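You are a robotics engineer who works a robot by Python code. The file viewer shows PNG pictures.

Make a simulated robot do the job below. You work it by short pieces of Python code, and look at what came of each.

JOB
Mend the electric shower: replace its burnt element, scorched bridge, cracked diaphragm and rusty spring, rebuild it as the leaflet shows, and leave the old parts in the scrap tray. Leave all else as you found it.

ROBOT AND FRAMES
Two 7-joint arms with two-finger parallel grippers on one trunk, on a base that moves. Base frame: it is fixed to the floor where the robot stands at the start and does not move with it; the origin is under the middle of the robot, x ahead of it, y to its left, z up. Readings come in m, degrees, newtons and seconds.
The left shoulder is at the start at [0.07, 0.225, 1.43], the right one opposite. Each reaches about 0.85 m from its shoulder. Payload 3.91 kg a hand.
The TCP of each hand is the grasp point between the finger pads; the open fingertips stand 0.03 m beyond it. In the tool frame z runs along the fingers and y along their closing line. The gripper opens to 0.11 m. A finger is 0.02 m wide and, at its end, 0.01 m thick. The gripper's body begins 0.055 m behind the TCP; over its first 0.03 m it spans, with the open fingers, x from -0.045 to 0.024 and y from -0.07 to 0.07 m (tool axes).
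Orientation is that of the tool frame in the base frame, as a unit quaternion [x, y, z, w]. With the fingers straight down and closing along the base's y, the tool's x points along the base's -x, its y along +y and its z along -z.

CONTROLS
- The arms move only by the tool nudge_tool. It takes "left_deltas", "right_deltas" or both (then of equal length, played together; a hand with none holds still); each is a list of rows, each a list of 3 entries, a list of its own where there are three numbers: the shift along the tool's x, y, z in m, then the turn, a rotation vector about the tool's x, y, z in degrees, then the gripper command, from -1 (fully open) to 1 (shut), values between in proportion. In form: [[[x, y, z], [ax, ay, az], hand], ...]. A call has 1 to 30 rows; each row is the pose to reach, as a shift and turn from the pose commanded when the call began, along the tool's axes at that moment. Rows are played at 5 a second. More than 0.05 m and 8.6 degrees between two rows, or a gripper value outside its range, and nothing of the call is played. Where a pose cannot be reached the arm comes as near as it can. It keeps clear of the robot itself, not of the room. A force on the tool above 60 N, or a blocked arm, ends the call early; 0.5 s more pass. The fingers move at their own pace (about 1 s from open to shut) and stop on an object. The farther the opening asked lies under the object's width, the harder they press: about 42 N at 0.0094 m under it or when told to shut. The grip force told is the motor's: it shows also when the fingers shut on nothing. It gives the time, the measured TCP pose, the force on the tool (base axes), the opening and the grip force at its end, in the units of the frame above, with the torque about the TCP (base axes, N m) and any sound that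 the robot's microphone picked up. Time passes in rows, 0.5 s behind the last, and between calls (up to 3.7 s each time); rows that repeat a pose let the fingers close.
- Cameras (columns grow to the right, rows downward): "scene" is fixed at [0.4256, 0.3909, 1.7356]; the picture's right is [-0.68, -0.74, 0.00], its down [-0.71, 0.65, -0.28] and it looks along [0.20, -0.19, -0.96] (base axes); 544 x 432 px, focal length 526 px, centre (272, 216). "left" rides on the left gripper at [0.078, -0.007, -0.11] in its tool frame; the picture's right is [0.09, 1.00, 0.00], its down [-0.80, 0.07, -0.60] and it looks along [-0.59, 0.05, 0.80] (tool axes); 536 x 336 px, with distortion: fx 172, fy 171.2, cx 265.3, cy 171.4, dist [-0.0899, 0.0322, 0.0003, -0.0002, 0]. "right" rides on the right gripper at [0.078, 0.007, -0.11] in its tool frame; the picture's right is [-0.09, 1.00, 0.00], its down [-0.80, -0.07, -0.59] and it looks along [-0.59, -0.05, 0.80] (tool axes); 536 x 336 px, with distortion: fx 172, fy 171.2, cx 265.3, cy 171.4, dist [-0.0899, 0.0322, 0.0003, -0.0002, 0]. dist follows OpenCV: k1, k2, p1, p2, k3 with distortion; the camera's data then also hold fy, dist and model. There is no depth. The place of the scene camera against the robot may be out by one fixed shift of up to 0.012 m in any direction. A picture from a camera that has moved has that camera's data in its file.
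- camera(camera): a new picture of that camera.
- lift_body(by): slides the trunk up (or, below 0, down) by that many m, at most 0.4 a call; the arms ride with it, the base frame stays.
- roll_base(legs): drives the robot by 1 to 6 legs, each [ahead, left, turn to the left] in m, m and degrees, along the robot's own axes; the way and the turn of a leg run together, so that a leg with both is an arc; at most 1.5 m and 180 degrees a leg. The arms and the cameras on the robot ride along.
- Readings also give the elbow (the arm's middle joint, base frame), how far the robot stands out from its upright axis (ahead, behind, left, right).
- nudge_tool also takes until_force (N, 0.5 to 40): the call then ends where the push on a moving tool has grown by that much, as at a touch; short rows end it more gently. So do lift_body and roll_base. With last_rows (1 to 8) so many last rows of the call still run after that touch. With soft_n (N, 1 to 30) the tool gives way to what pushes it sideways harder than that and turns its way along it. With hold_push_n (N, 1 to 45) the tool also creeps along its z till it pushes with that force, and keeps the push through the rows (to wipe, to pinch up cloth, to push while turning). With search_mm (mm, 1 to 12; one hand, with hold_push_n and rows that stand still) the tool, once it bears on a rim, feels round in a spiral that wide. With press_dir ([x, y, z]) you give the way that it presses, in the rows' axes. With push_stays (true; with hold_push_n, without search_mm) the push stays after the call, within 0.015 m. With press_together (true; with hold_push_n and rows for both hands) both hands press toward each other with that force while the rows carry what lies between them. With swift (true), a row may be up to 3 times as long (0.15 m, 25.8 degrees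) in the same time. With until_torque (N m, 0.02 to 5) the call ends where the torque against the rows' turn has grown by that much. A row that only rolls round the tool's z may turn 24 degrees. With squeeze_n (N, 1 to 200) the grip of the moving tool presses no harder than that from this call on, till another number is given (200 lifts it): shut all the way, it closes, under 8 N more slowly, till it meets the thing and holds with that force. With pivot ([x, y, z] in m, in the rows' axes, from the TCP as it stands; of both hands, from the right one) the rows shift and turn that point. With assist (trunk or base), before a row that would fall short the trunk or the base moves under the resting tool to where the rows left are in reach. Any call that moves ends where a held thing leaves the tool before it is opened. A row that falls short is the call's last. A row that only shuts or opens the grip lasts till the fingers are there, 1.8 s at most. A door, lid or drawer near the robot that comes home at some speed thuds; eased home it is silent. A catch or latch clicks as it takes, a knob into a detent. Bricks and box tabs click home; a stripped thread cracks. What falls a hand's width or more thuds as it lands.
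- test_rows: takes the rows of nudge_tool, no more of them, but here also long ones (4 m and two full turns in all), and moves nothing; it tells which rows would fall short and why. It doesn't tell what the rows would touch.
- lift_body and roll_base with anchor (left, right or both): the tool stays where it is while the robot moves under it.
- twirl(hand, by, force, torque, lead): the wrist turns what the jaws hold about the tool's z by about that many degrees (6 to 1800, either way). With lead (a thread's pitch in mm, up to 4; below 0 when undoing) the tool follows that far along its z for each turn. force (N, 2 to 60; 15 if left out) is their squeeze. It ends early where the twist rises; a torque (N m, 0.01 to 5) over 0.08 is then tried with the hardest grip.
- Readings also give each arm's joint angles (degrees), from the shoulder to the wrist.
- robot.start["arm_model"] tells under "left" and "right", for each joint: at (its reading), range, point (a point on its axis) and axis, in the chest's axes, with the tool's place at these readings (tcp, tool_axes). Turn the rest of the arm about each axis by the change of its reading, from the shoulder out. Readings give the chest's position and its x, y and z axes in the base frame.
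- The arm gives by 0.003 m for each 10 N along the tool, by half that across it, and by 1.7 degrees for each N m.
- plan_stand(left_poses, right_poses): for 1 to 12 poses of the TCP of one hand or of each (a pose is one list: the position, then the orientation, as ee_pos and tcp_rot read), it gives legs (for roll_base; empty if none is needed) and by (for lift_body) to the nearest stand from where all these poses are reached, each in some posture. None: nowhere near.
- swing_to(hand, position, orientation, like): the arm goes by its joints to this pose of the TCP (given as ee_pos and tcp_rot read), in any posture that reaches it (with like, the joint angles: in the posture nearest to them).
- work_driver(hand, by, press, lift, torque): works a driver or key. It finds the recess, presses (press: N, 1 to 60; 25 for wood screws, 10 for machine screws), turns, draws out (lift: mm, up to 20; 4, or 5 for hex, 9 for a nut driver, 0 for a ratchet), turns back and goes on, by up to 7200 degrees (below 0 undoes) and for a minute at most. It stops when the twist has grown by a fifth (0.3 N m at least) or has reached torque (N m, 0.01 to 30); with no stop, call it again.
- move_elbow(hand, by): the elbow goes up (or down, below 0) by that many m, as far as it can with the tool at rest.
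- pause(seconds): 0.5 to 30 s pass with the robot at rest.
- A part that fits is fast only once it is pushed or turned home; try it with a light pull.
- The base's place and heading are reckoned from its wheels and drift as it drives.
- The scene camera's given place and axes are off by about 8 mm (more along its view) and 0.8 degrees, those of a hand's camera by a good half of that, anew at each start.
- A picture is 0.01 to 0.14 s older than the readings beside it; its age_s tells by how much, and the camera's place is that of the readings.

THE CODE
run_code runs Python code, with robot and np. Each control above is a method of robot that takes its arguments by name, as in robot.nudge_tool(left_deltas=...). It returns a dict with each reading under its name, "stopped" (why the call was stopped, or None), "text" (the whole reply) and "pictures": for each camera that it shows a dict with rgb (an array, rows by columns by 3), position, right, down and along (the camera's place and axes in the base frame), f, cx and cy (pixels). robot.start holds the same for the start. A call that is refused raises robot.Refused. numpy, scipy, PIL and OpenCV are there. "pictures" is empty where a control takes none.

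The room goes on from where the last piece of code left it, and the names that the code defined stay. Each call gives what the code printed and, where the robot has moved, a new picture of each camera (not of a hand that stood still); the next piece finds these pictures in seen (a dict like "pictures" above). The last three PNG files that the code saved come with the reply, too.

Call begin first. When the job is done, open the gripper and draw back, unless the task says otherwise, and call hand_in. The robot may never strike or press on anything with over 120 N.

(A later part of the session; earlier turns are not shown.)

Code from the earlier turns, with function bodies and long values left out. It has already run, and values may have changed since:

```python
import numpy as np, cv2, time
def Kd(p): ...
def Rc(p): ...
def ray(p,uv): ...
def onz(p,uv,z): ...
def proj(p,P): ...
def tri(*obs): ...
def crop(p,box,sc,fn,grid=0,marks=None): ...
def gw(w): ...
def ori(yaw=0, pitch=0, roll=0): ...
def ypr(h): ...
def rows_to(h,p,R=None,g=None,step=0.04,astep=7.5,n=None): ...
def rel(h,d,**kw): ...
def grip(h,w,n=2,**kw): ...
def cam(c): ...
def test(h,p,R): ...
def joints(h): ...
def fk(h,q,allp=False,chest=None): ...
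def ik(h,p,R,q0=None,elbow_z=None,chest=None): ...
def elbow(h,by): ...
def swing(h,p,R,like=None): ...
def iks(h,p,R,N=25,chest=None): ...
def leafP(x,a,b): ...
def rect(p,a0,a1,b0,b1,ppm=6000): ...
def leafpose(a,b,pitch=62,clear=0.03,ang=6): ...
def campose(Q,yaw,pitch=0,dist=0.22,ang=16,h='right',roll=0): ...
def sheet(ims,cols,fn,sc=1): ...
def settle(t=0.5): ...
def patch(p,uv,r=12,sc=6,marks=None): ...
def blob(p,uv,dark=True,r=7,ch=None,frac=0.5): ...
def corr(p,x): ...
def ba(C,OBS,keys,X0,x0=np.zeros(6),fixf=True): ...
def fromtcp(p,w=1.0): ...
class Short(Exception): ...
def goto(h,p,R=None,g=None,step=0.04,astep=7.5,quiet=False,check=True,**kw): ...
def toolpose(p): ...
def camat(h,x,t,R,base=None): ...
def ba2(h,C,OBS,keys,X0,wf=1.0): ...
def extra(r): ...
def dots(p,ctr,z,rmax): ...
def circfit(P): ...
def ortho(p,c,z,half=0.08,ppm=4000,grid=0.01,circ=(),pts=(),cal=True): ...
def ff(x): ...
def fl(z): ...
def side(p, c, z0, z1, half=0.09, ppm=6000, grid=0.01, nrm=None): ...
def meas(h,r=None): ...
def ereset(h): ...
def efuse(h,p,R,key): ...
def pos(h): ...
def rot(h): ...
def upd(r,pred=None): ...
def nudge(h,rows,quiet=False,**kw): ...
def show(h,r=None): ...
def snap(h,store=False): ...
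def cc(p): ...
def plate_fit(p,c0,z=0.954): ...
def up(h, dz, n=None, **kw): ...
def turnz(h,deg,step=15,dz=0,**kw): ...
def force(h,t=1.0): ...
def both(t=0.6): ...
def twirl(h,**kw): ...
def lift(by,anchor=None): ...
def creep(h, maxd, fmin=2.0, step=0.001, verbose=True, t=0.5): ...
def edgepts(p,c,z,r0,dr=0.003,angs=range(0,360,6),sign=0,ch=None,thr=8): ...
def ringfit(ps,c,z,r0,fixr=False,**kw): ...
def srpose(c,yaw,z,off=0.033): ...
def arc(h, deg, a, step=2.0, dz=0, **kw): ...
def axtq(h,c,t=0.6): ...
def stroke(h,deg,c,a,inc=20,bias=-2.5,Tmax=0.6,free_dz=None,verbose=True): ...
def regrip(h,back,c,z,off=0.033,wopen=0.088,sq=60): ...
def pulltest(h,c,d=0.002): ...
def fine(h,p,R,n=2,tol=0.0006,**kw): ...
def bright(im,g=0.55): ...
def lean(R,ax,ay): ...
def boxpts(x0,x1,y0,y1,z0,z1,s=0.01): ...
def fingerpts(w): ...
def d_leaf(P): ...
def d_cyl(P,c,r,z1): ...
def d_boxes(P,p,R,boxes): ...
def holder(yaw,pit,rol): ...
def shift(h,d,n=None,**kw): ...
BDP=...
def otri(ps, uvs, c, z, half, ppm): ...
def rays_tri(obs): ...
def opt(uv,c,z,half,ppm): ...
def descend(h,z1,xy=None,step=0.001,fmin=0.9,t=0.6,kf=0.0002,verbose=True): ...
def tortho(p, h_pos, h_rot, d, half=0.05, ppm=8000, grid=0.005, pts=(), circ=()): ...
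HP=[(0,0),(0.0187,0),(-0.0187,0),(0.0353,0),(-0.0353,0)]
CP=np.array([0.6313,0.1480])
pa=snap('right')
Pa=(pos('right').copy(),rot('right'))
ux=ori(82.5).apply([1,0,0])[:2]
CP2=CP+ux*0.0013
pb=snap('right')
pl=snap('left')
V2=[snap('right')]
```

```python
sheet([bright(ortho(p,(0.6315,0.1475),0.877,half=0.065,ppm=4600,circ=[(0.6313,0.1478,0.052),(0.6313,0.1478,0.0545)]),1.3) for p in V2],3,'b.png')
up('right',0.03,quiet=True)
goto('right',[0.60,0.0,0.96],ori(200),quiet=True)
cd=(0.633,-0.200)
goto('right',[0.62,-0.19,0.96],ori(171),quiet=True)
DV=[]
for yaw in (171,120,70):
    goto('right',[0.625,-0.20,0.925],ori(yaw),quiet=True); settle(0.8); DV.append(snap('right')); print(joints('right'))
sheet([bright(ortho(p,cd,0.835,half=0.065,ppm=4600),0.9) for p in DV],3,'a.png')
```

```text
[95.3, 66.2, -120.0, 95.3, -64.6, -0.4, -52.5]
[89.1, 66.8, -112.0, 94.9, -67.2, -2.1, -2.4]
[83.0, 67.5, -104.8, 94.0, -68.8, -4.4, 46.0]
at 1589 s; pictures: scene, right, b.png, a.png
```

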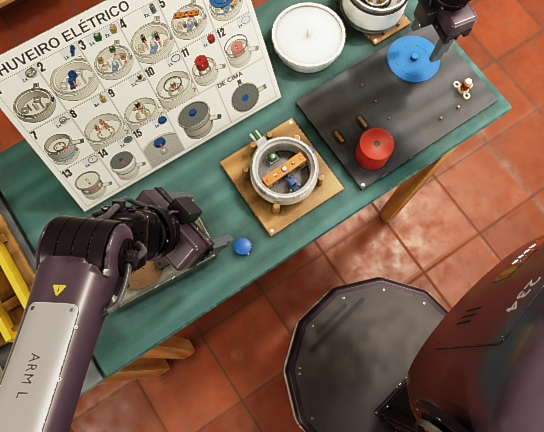

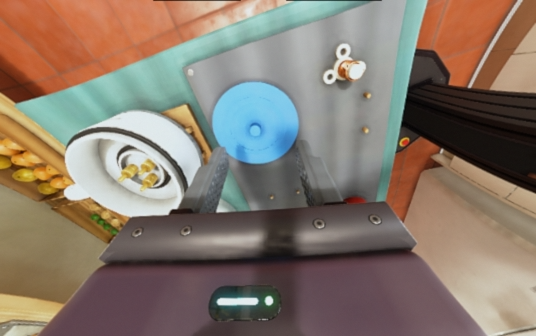

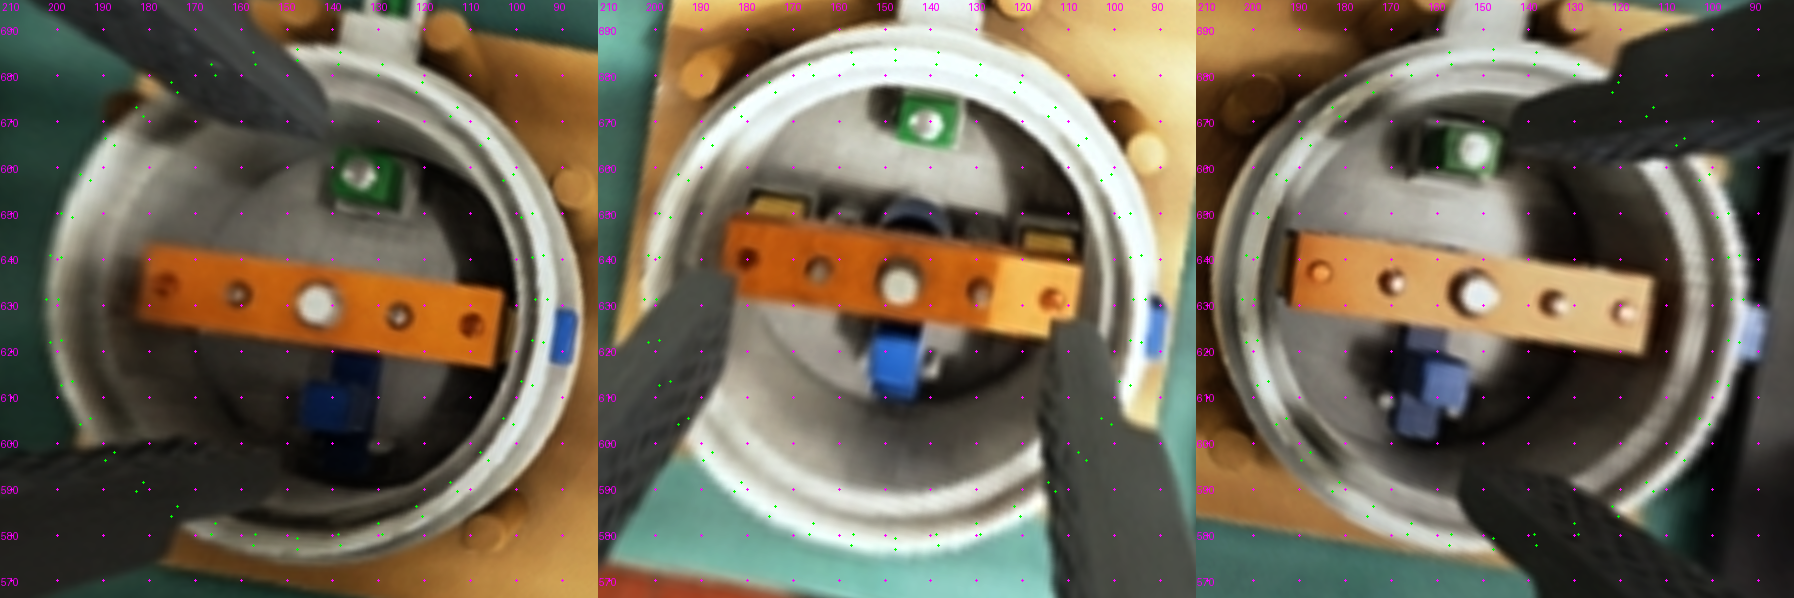

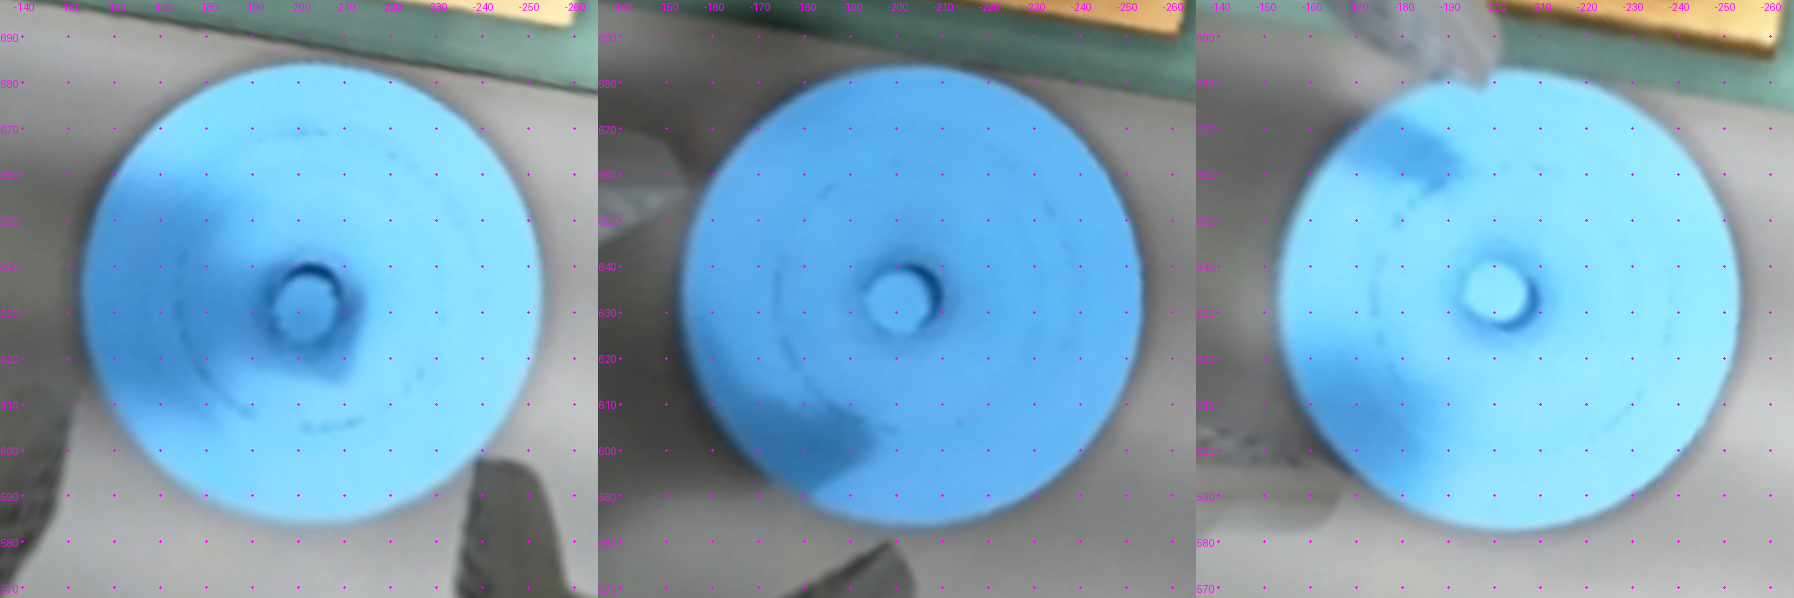

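```python
X,e=otri(DV,[(305,308),(300,302),(299,292)],cd,0.835,0.065,4600); print(X,e)
for z in (0.831,0.833,0.835):
    print(z); ringfit(DV,X,z,0.0505)
goto('right',[X[0],X[1],0.92],ori(171),g=gw(0.026),quiet=True)
fine('right',[X[0],X[1],0.880],ori(171))
p=snap('right')
DB=X.copy()
sheet([bright(ortho(p,X,X[2],half=0.03,ppm=12000,grid=0.005,pts=[X[:2]]),0.9)],1,'a.png')
```

```text
[ 0.6331 -0.2021  0.8407] [0.0001 0.0002 0.0001]
0.831
   ring [ 0.6329 -0.2024  0.0509] 60 inl 60
   ring [ 0.6332 -0.2019  0.051 ] 58 inl 58
   ring [ 0.6337 -0.2017  0.0511] 60 inl 58
0.833
   ring [ 0.6335 -0.2026  0.0504] 60 inl 60
   ring [ 0.6334 -0.2026  0.0505] 58 inl 58
   ring [ 0.6332 -0.2024  0.0505] 60 inl 58
0.835
   ring [ 0.6342 -0.2028  0.0499] 60 inl 60
   ring [ 0.6337 -0.2033  0.05  ] 58 inl 58
   ring [ 0.6328 -0.2031  0.05  ] 59 inl 58
r p [ 0.6333 -0.202   0.8802] ypr [170.9  -0.1   0.1] F [-0.6, 0.1, -0.7] M [-0.02, 0.02, -0.03] w 0.0253 gf 0.0
at 1594 s; pictures: scene, right, a.png
```

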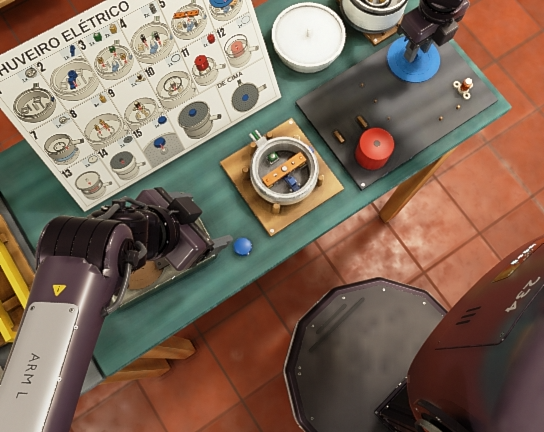

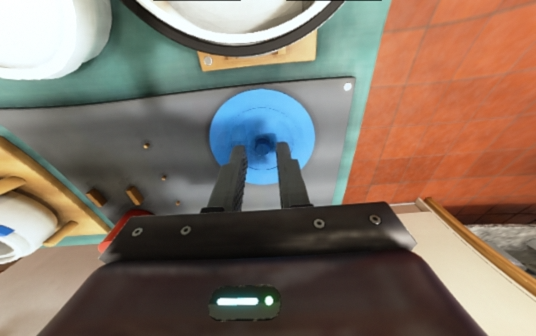

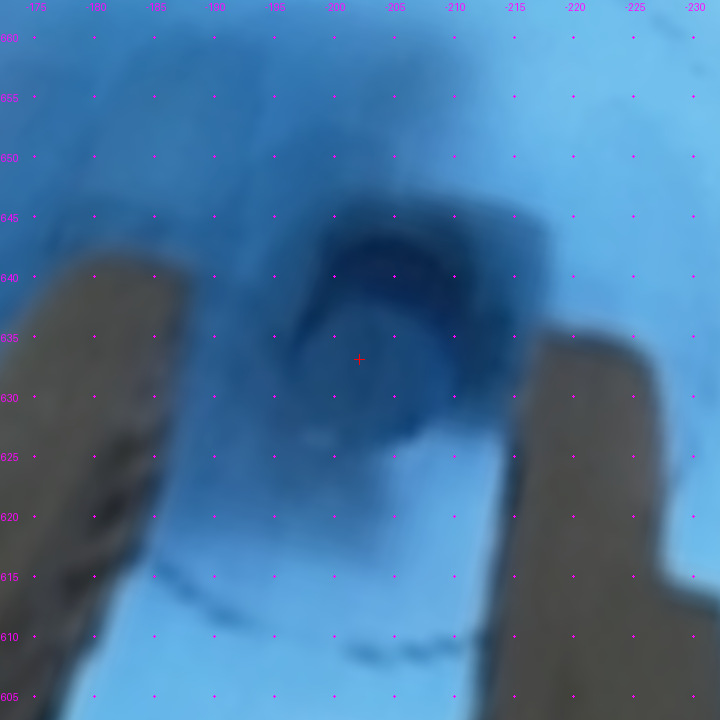

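```python
fine('right',[0.6331,-0.2026,0.867],ori(171),tol=0.0004)
print(descend('right',0.860,xy=(0.6331,-0.2026),step=0.001,fmin=1.0))
up('right',0.002,quiet=True); print(pos('right'))
grip('right',0.0,n=5,squeeze_n=18); force('right'); DG=pos('right').copy()
up('right',0.01,quiet=True); force('right')
up('right',0.05,quiet=True); settle(0.6)
p=snap('right'); print(DG,pos('right'))
sheet([bright(tortho(p,pos('right'),rot('right'),DG[2]-0.8325,half=0.06,ppm=7000,grid=0.01,circ=[(0,0,0.0505)]),0.9)],1,'a.png')
```

```text
r p [ 0.6332 -0.2025  0.8672] ypr [171.   -0.1  -0. ] F [-0.8, -0.7, -0.3] M [0.04, -0.03, 0.01] w 0.0253 gf 0.1
   [ 0.6332 -0.2028  0.8663] [ 0.11 -0.06  0.02] [0.0, 0.05, 0.01]
   [ 0.6333 -0.2031  0.8653] [-0.2   0.08 -0.01] [0.05, 0.02, 0.02]
   [ 0.6332 -0.2026  0.864 ] [-0.19 -0.15  0.15] [0.01, 0.02, -0.01]
   [ 0.633  -0.2029  0.8632] [0.89 0.49 0.94] [-0.01, -0.03, 0.0]
   [ 0.6331 -0.203   0.8624] [-0.08 -0.53  2.63] [0.02, 0.03, 0.03]
   check [-0.35 -0.52  2.71]
True
[ 0.6331 -0.2031  0.8643]
r p [ 0.6331 -0.2031  0.8643] ypr [171.   -0.2  -0. ] F [0.2, -0.8, 1.2] M [0.0, 0.01, -0.01] w 0.0128 gf 16.6
   mean F [0.11, 0.11, 0.11] M [0.0, -0.03, 0.03]
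   mean F [-0.28, 0.28, -0.5] M [0.0, 0.03, 0.04]
[ 0.6331 -0.2031  0.8643] [ 0.6352 -0.2024  0.9235]
at 1613 s; pictures: scene, right, a.png
```

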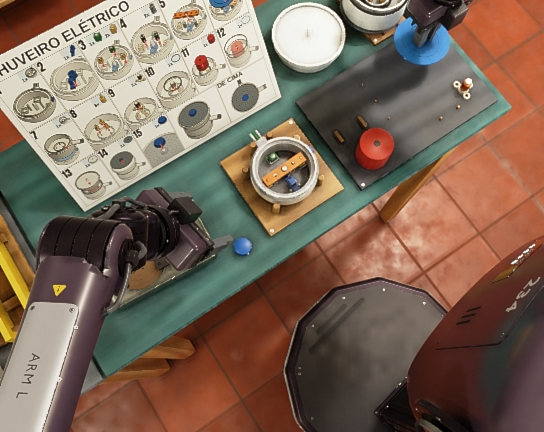

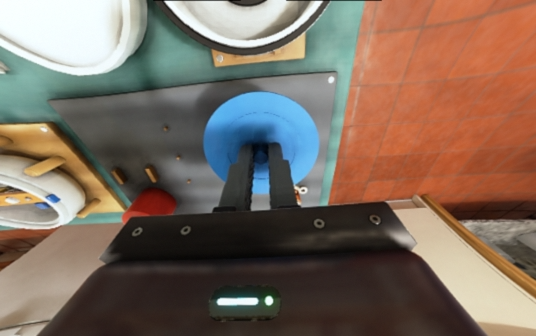

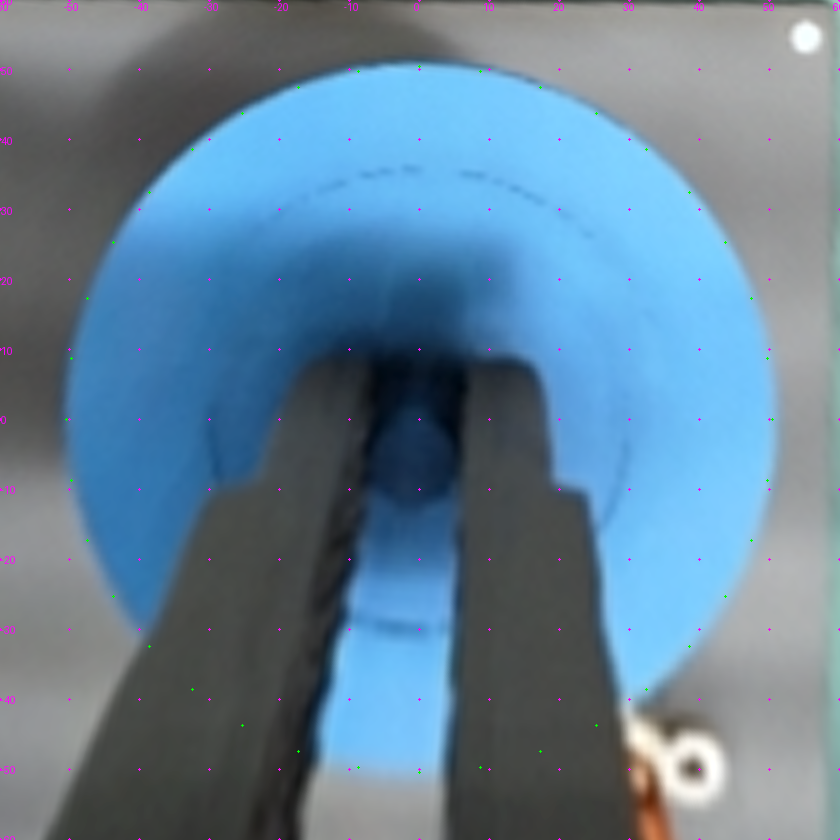

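```python
goto('right',[0.62,-0.10,0.96],ori(171),quiet=True)
goto('right',[0.631,0.148,0.96],ori(171),quiet=True)
CP=np.array([0.6310,0.1479])
fine('right',[*CP,0.93],ori(171),tol=0.0004)
goto('left',[0.635,0.30,0.94],ori(-90,25),quiet=True)
fine('right',[*CP,0.916],ori(171),tol=0.0003,n=3); force('right'); pb=snap('right'); pl=snap('left')
sheet([bright(ortho(pb,CP,0.878,half=0.07,ppm=6000,circ=[(0.6313,0.1478,0.052),(0.6313,0.1478,0.0545)]),0.9)],1,'a.png')
sheet([bright(side(pl,CP,0.83,0.92,half=0.07,ppm=8000,grid=0.005),0.9)],1,'b.png')
```

```text
r p [0.6308 0.1477 0.93  ] ypr [171.  -0.   0.] F [-0.6, 0.2, 0.0] M [-0.01, -0.03, 0.03] w 0.0128 gf 16.2
r p [0.631  0.1477 0.9159] ypr [170.9  -0.    0. ] F [1.0, 0.0, 0.3] M [-0.04, 0.02, -0.02] w 0.0128 gf 15.7
   mean F [0.36, -0.15, -0.42] M [-0.01, -0.02, 0.01]
at 1624 s; pictures: scene, right, left, a.png, b.png
```

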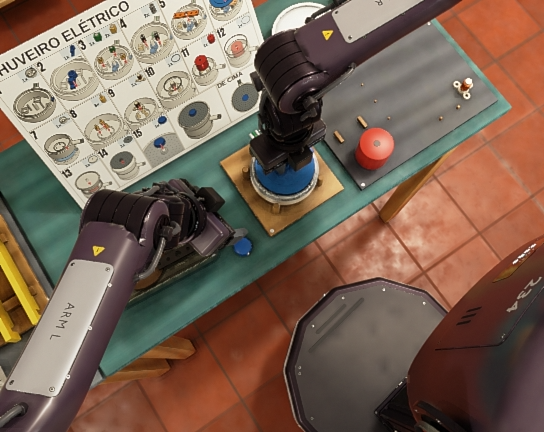

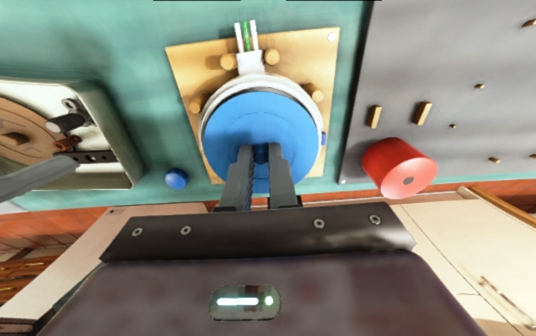

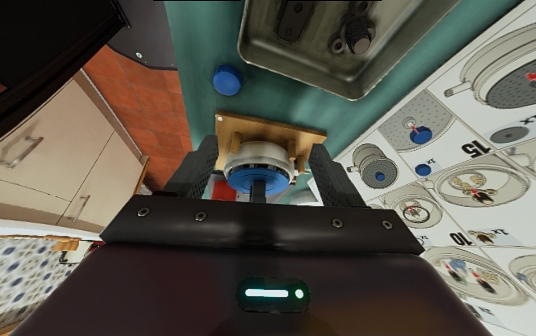

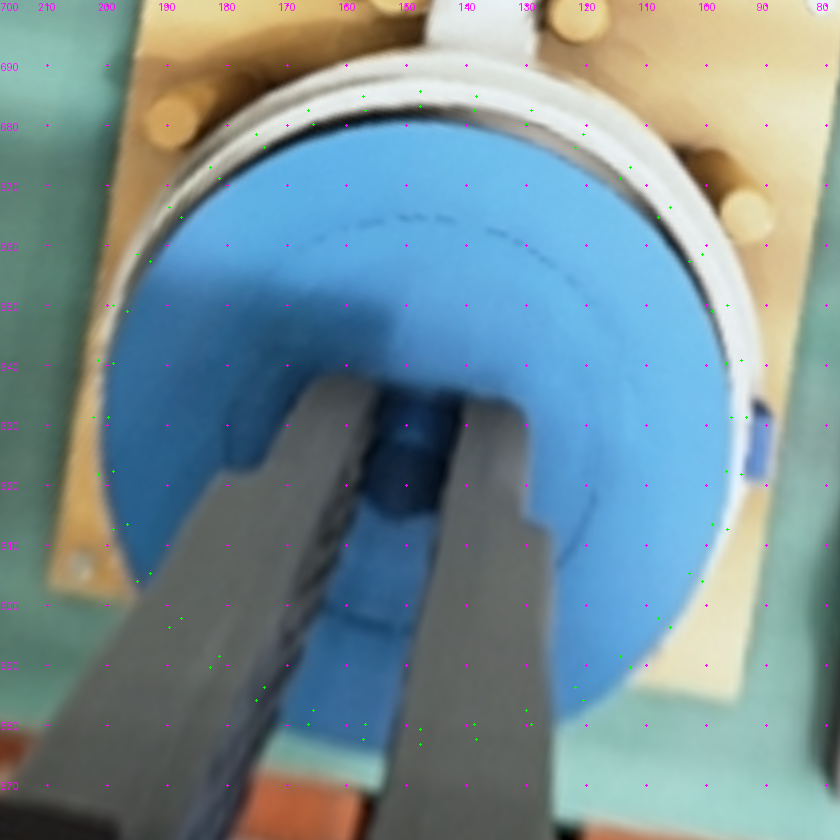

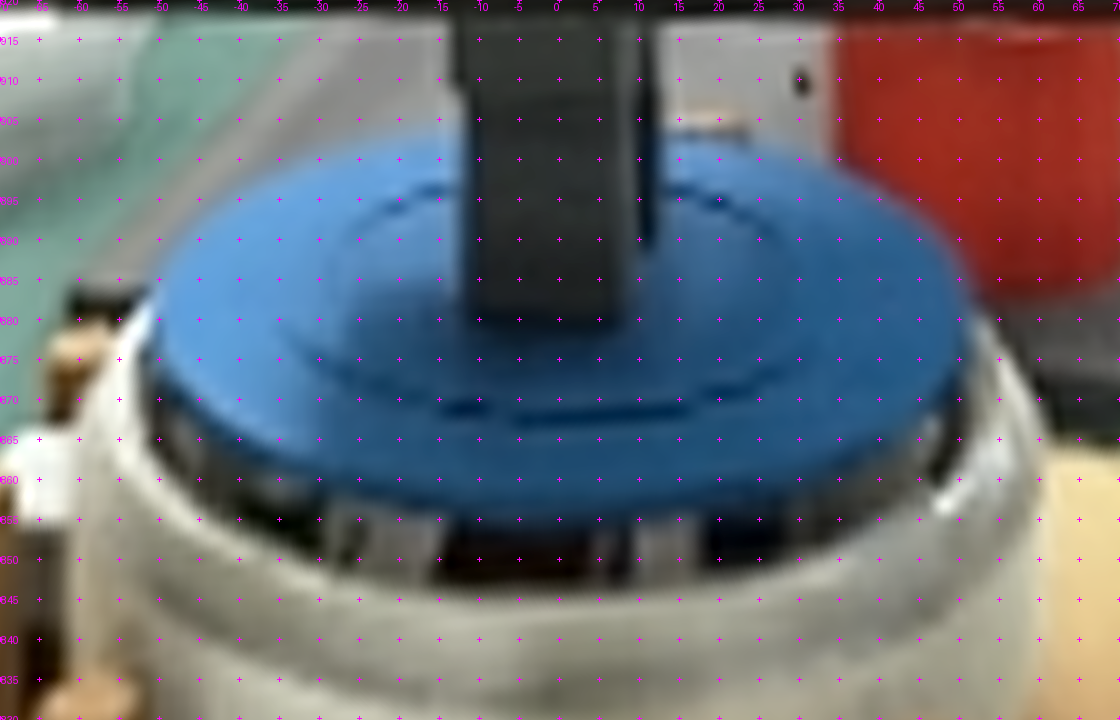

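```python
print(descend('right',0.902,xy=(0.6316,0.1478),step=0.001,fmin=1.0))
pb=snap('right'); pl=snap('left')
sheet([bright(ortho(pb,CP,0.878,half=0.07,ppm=6000,circ=[(0.6313,0.1478,0.052),(0.6313,0.1478,0.0545)]),0.9)],1,'a.png')
sheet([bright(side(pl,CP,0.83,0.92,half=0.07,ppm=8000,grid=0.005),0.9)],1,'b.png')
```

```text
[0.631  0.1478 0.9154] [-0.11  0.31  0.07] [-0.02, -0.03, -0.04]
   [0.6311 0.1475 0.9147] [ 0.18  0.13 -0.77] [-0.02, 0.03, 0.02]
   [0.6312 0.1476 0.9137] [ 0.23 -0.23 -0.1 ] [0.01, 0.01, -0.03]
   [0.6316 0.1474 0.9127] [ 0.19 -0.07 -0.21] [0.0, 0.02, 0.03]
   [0.6314 0.1474 0.9116] [ 0.06  0.07 -0.29] [0.01, -0.01, 0.01]
   [0.6312 0.1476 0.9106] [-0.3  -0.03 -0.25] [0.01, 0.02, -0.03]
   [0.6313 0.1476 0.9096] [-0.2   0.18 -0.6 ] [0.0, 0.02, -0.01]
   [0.6312 0.1479 0.9087] [ 0.26  0.3  -0.11] [-0.01, 0.02, -0.02]
   [0.6316 0.1477 0.908 ] [ 0.15 -0.07 -0.39] [-0.02, -0.01, 0.0]
   [0.6314 0.1477 0.907 ] [ 0.23 -0.09 -0.3 ] [-0.01, -0.05, 0.0]
   [0.6315 0.1479 0.9059] [-0.22 -0.21 -0.03] [-0.03, 0.0, -0.02]
   [0.6315 0.148  0.9051] [ 0.51 -1.91  2.39] [0.03, -0.01, 0.0]
   check [ 0.54 -1.26  2.36]
True
at 1639 s; pictures: scene, right, a.png, b.png
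```

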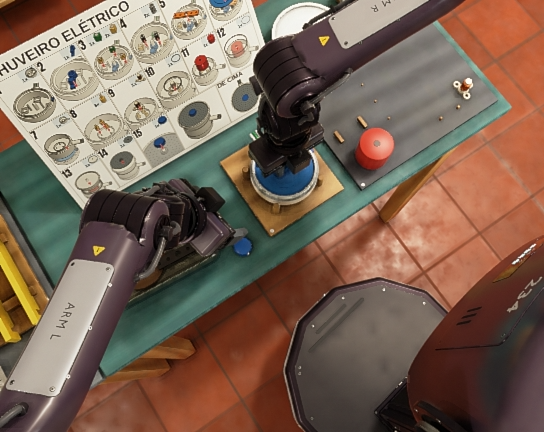

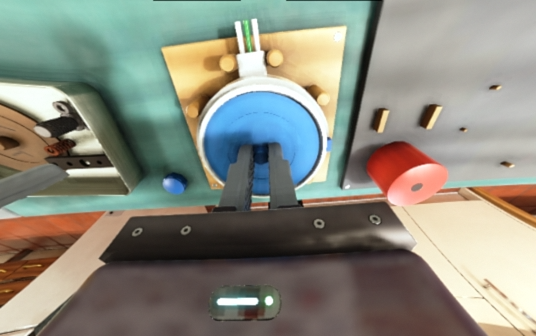

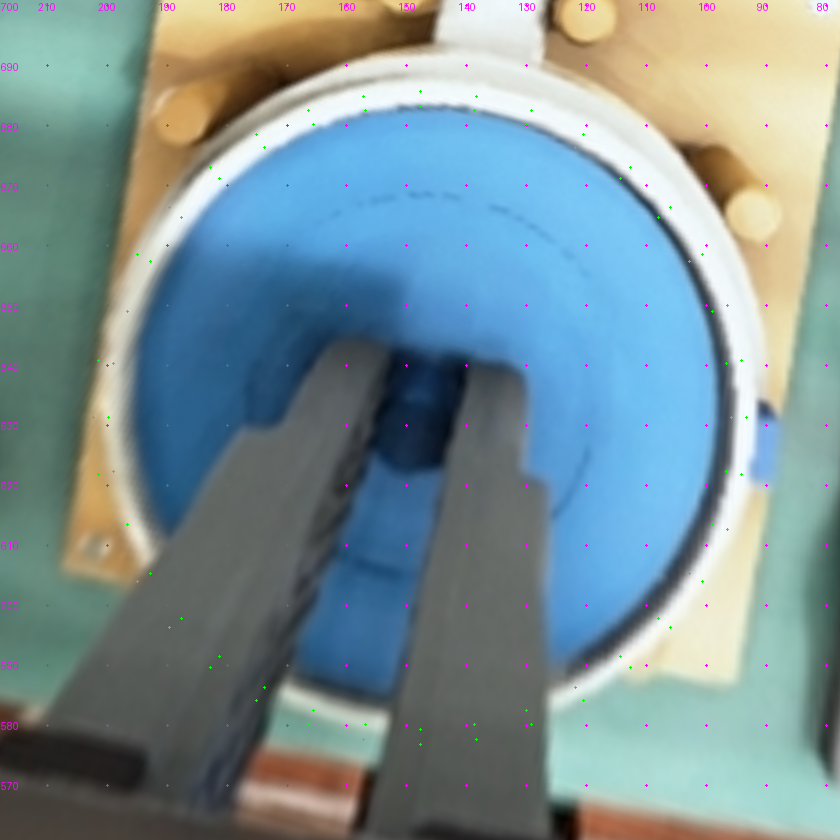

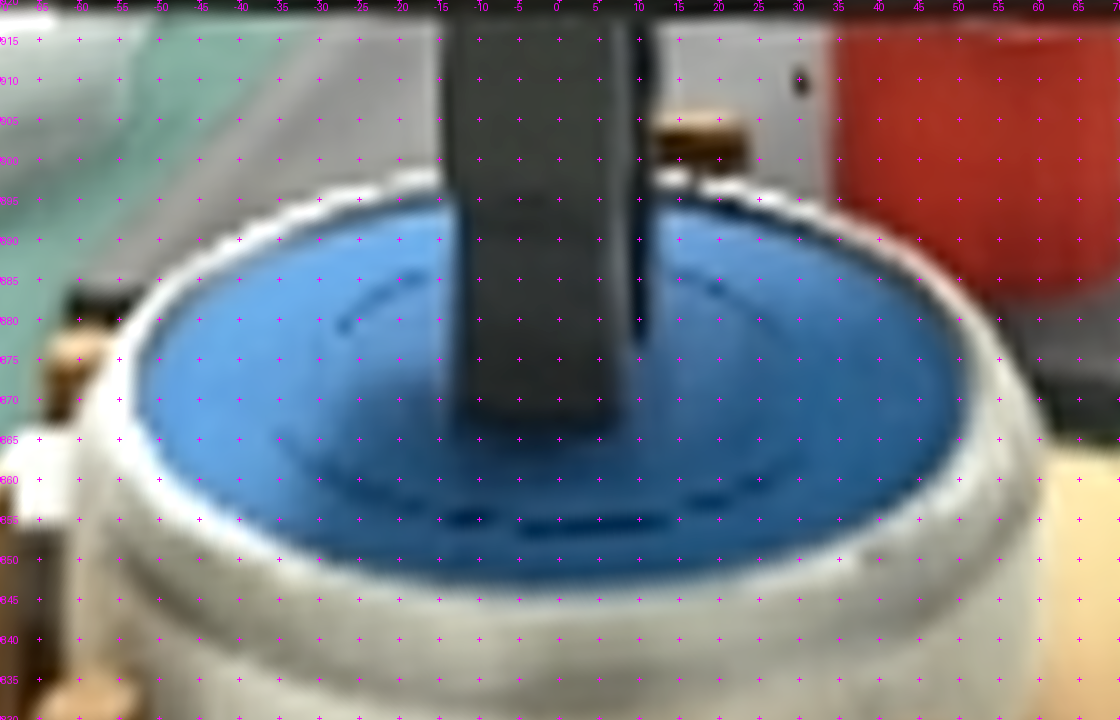

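```python
shift('right',[0,-0.0004,0.0003],n=1,quiet=True); force('right')
grip('right',0.024,n=3)
up('right',0.02,quiet=True)
goto('left',[0.63,0.33,0.98],ori(-90,30),quiet=True)
V3=[]
for yaw in (172.4,262,130,82.4):
    goto('right',[0.6315,0.1475,0.935],ori(yaw),g=gw(0.1),quiet=True); settle(0.8); V3.append(snap('right'))
sheet([bright(ortho(p,(0.6315,0.1475),0.877,half=0.07,ppm=5000,circ=[(0.6313,0.1478,0.052)]),1.0) for p in V3],2,'a.png')
for z in (0.874,0.876): print(z); ringfit(V3,(0.6313,0.1478),z,0.0505,dr=0.002)
```

```text
mean F [-1.06, -0.61, 2.21] M [-0.02, 0.02, -0.02]
r p [0.6315 0.1481 0.9055] ypr [170.4   0.    0. ] F [1.3, 1.5, 2.1] M [0.03, -0.05, -0.02] w 0.0237 gf 0.0
0.874
   ring [0.6311 0.1477 0.0521] 60 inl 57
   ring [0.6312 0.1483 0.0507] 60 inl 42
   ring [0.6307 0.148  0.0518] 47 inl 36
   ring [0.6313 0.1482 0.0518] 59 inl 54
0.876
   ring [0.6317 0.1476 0.0517] 60 inl 56
   ring [0.6311 0.1473 0.0518] 60 inl 59
   ring [0.6308 0.1479 0.0518] 60 inl 51
   ring [0.6314 0.1481 0.052 ] 60 inl 52
at 1660 s; pictures: scene, right, left, a.png
```

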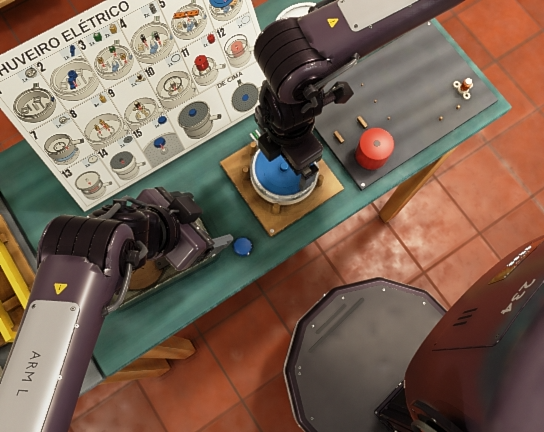

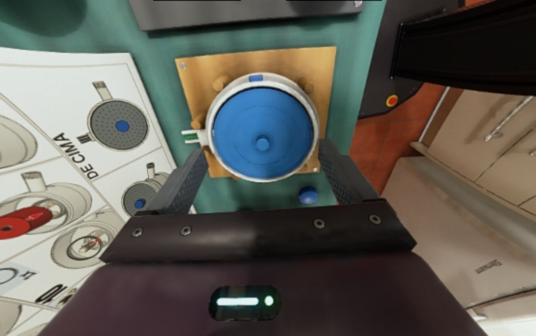

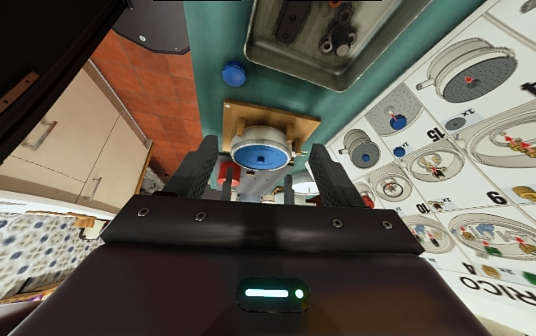

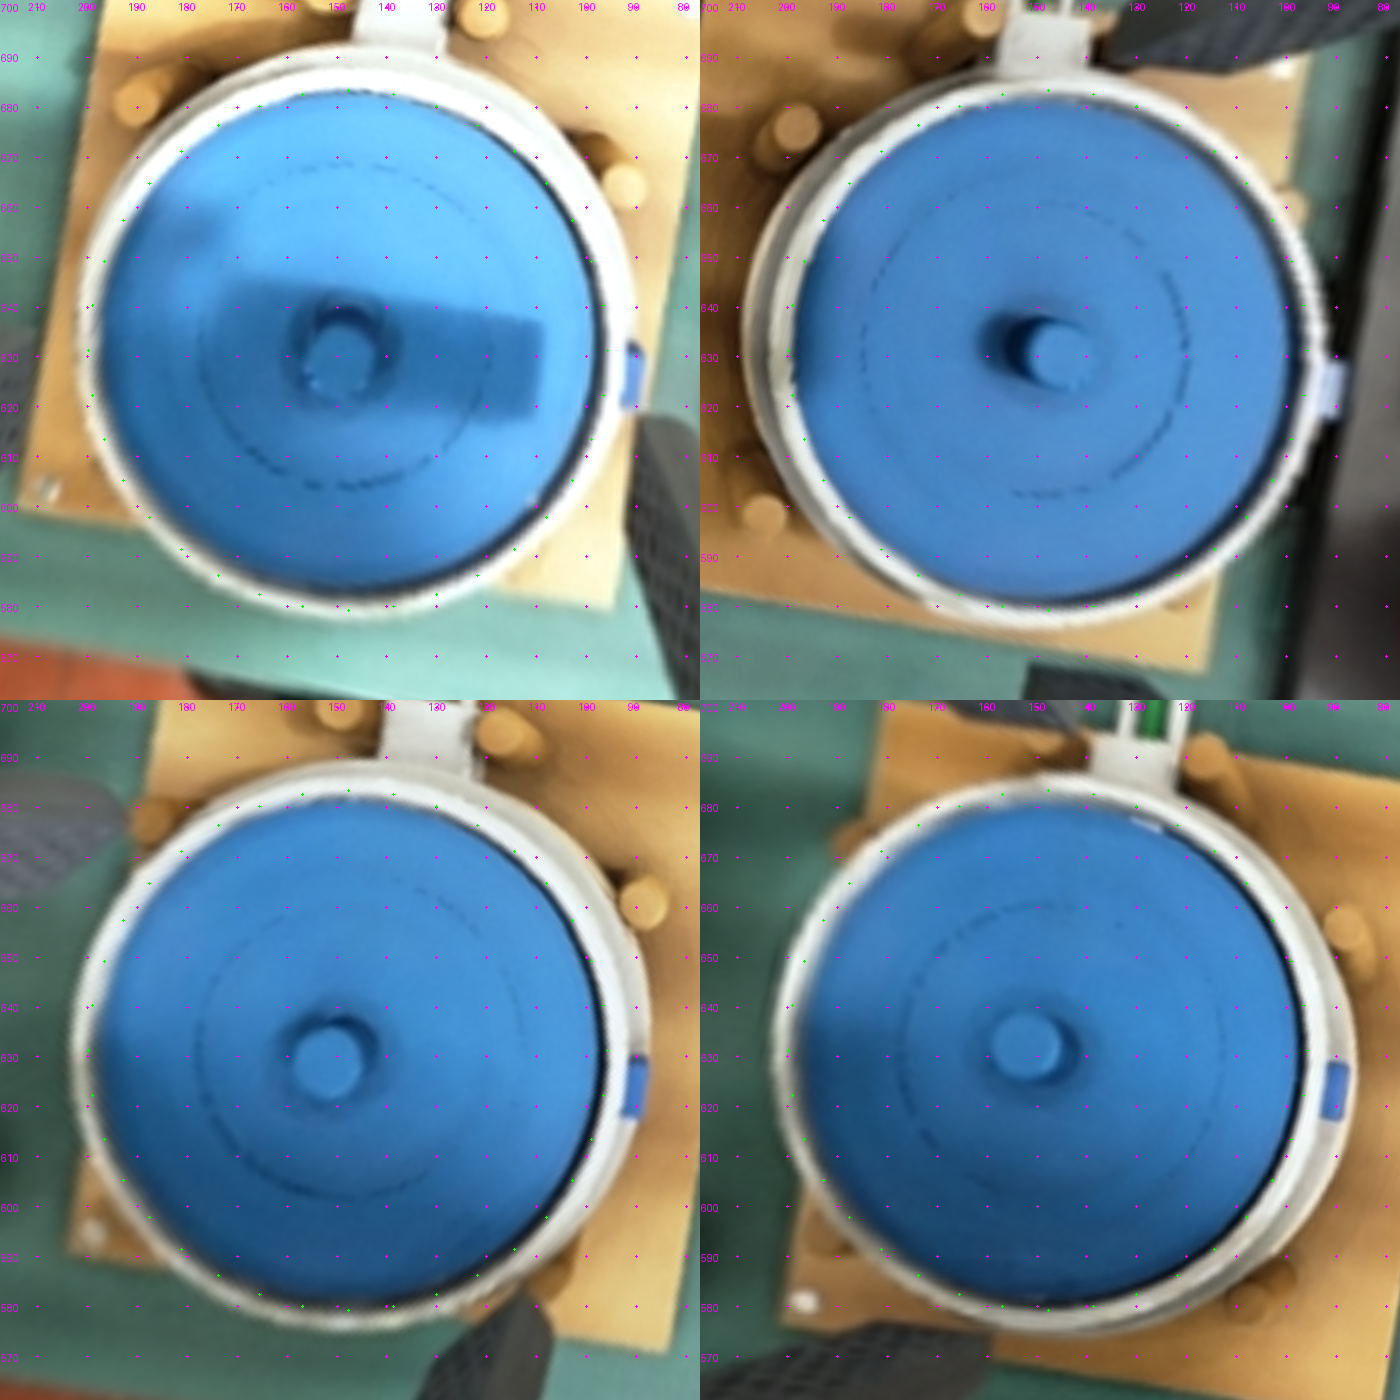

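```python
print(BDP)
up('right',0.03,quiet=True)
goto('right',[0.64,0.0,0.975],ori(140),g=gw(0.06),quiet=True)
goto('right',[0.72,-0.2,0.975],ori(171),quiet=True)
cB=(0.769,-0.2265); OV=[]
for yaw in (130,200,171):
    try:
        goto('right',[*cB,0.955],ori(yaw),quiet=True); settle(0.8); OV.append(snap('right')); print(joints('right'))
    except Exception as e: print(e)
sheet([bright(ortho(p,cB,0.897,half=0.10,ppm=3000,circ=[(*cB,0.0562),(*cB,0.0525)]),1.0) for p in OV],3,'a.png')
```

```text
(array([ 0.7692, -0.2266,  0.908 ]), Rotation.from_matrix(array([[ 0.9876, -0.157 , -0.005 ],
                            [-0.157 , -0.9876, -0.002 ],
                            [-0.0046,  0.0028, -1.    ]])))
[92.3, 40.2, -119.5, 51.5, -68.4, 18.6, -25.6]
[93.3, 39.4, -123.3, 52.6, -65.8, 20.3, -93.1]
[90.0, 40.0, -116.1, 50.0, -69.3, 16.2, -68.3]
at 1676 s; pictures: scene, right, a.png
```

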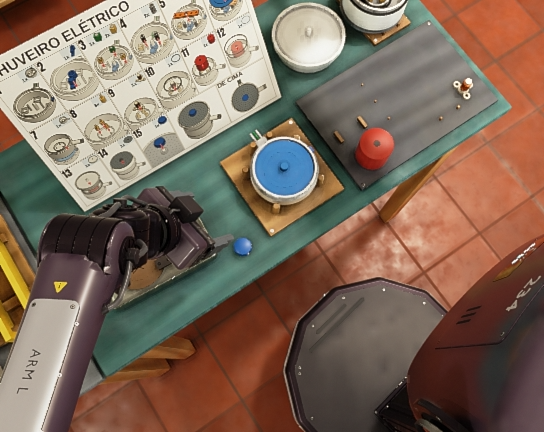

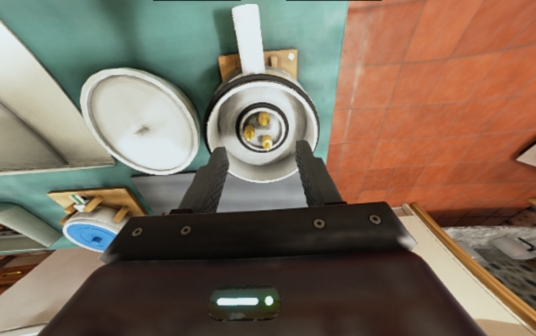

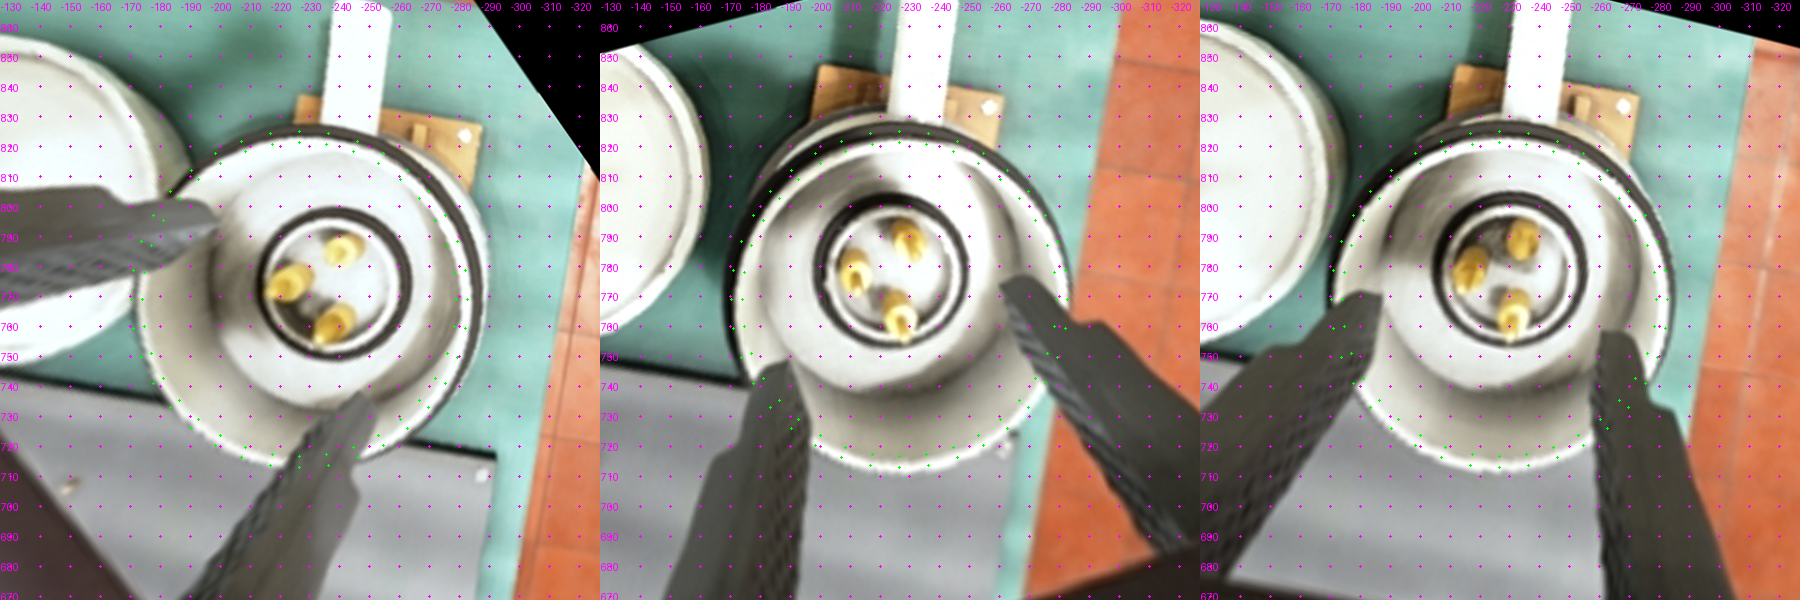

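```python
c=ringfit(OV,(0.768,-0.2268),0.897,0.0558,dr=0.002,sign=-1); print(c)
cB2=np.array([c[0],c[1]]); assert np.linalg.norm(cB2-cB)<0.003
goto('right',[*cB2,0.94],ori(174.3),g=gw(0.07),quiet=True)
fine('right',[*cB2,0.925],ori(174.3))
fine('right',[*cB2,0.908],ori(174.3),tol=0.0004); force('right')
robot_sq=200
grip('right',0.083,n=3,squeeze_n=200); force('right',0.5)
grip('right',0.089,n=3); force('right',0.5)
grip('right',0.095,n=3); force('right',0.5)
BG=(pos('right').copy(),rot('right'))
up('right',0.004,quiet=True); force('right')
up('right',0.008,quiet=True); force('right')
p=snap('right')
sheet([bright(tortho(p,pos('right'),rot('right'),0.011,half=0.08,ppm=5000,grid=0.01,circ=[(0,0,0.0562),(0,0,0.0525)]),1.0)],1,'a.png')
```

```text
ring [ 0.768  -0.2282  0.0556] 53 inl 51
   ring [ 0.7671 -0.2271  0.0556] 51 inl 47
   ring [ 0.7674 -0.227   0.0558] 52 inl 46
[ 0.7675 -0.2274  0.0557]
r p [ 0.7676 -0.2272  0.9249] ypr [174.3   0.    0. ] F [0.4, 0.0, 1.0] M [0.01, 0.0, 0.01] w 0.0694 gf 0.1
r p [ 0.7677 -0.2275  0.9078] ypr [174.3  -0.   -0. ] F [0.5, 0.8, -0.6] M [0.02, -0.02, 0.0] w 0.0694 gf 0.0
   mean F [-0.08, 0.04, -0.01] M [0.01, 0.01, 0.0]
r p [ 0.7679 -0.2274  0.9077] ypr [174.3  -0.   -0.1] F [-0.9, -0.2, 0.3] M [-0.02, 0.01, 0.02] w 0.0833 gf 0.1
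   mean F [0.05, -0.24, -0.03] M [0.0, -0.01, 0.02]
r p [ 0.7679 -0.2272  0.9077] ypr [174.3  -0.1  -0.1] F [0.4, 1.1, 1.0] M [0.01, 0.0, 0.0] w 0.0848 gf 0.0
   mean F [0.25, 0.23, 0.22] M [0.0, -0.02, -0.01]
r p [ 0.7679 -0.2271  0.9077] ypr [174.3  -0.1  -0.1] F [0.5, -1.0, 0.7] M [0.02, -0.01, -0.05] w 0.0858 gf 0.1
   mean F [0.16, -0.04, 0.67] M [0.01, -0.03, 0.01]
   mean F [-0.07, 0.1, -1.91] M [0.03, 0.02, 0.01]
   mean F [-0.03, -0.02, -2.05] M [0.02, 0.02, 0.02]
at 1705 s; pictures: scene, right, a.png
```

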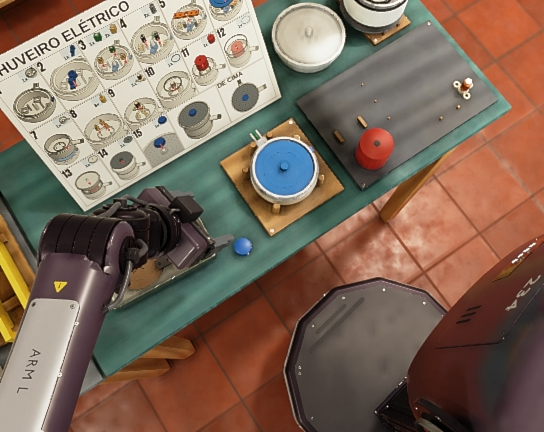

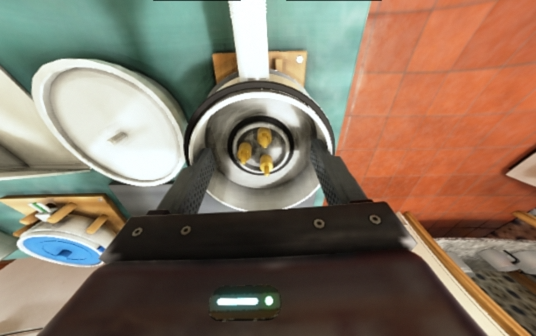

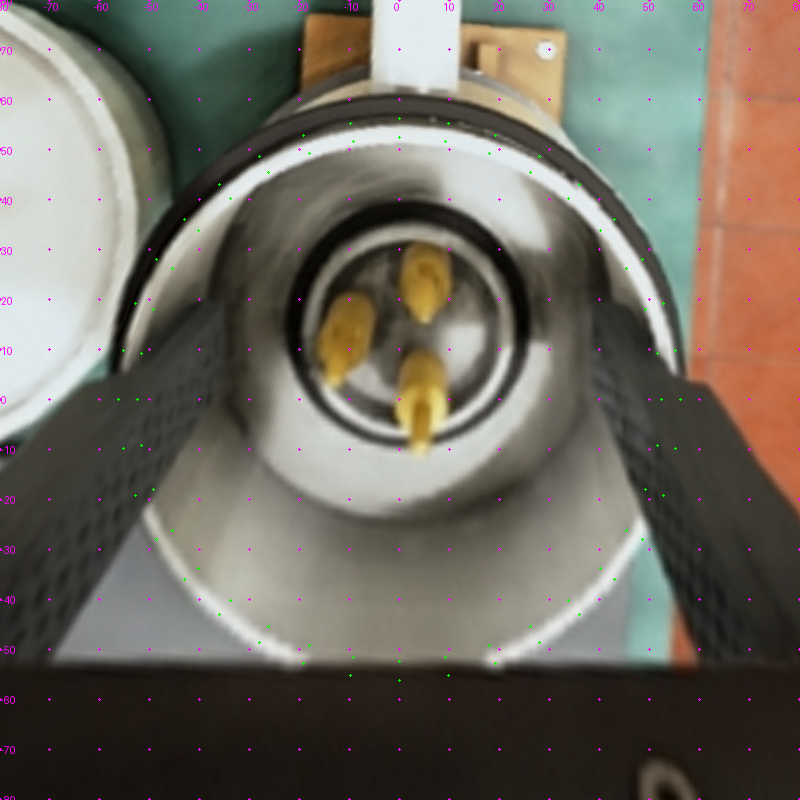

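```python
up('right',0.055,quiet=True)
goto('right',[0.69,-0.15,0.98],ori(150),step=0.025,quiet=True)
goto('right',[0.65,-0.02,0.98],ori(82),step=0.025,quiet=True); settle(0.8)
p=snap('right'); P=pos('right'); R=rot('right')
c=ringfit([p],P[:2],P[2]-0.011,0.0557,dr=0.0025,sign=-1); print('offset',R.inv().apply([c[0]-P[0],c[1]-P[1],0]))
im=tortho(p,P+R.apply([0.07,0,0]),R,0.0345,half=0.06,ppm=7000,grid=0.01)
sheet([im],1,'a.png')
goto('right',[0.6312,0.1478,0.975],ori(82),step=0.025,quiet=True); print(joints('right'))
force('right')
```

```text
ring [ 0.6501 -0.0207  0.0558] 35 inl 26
offset [-0.0002  0.0002  0.    ]
[92.9, 17.4, -109.2, 94.0, -71.2, 1.3, 84.2]
   mean F [0.05, 0.18, -1.9] M [0.03, 0.04, 0.0]
at 1721 s; pictures: scene, right, a.png
```

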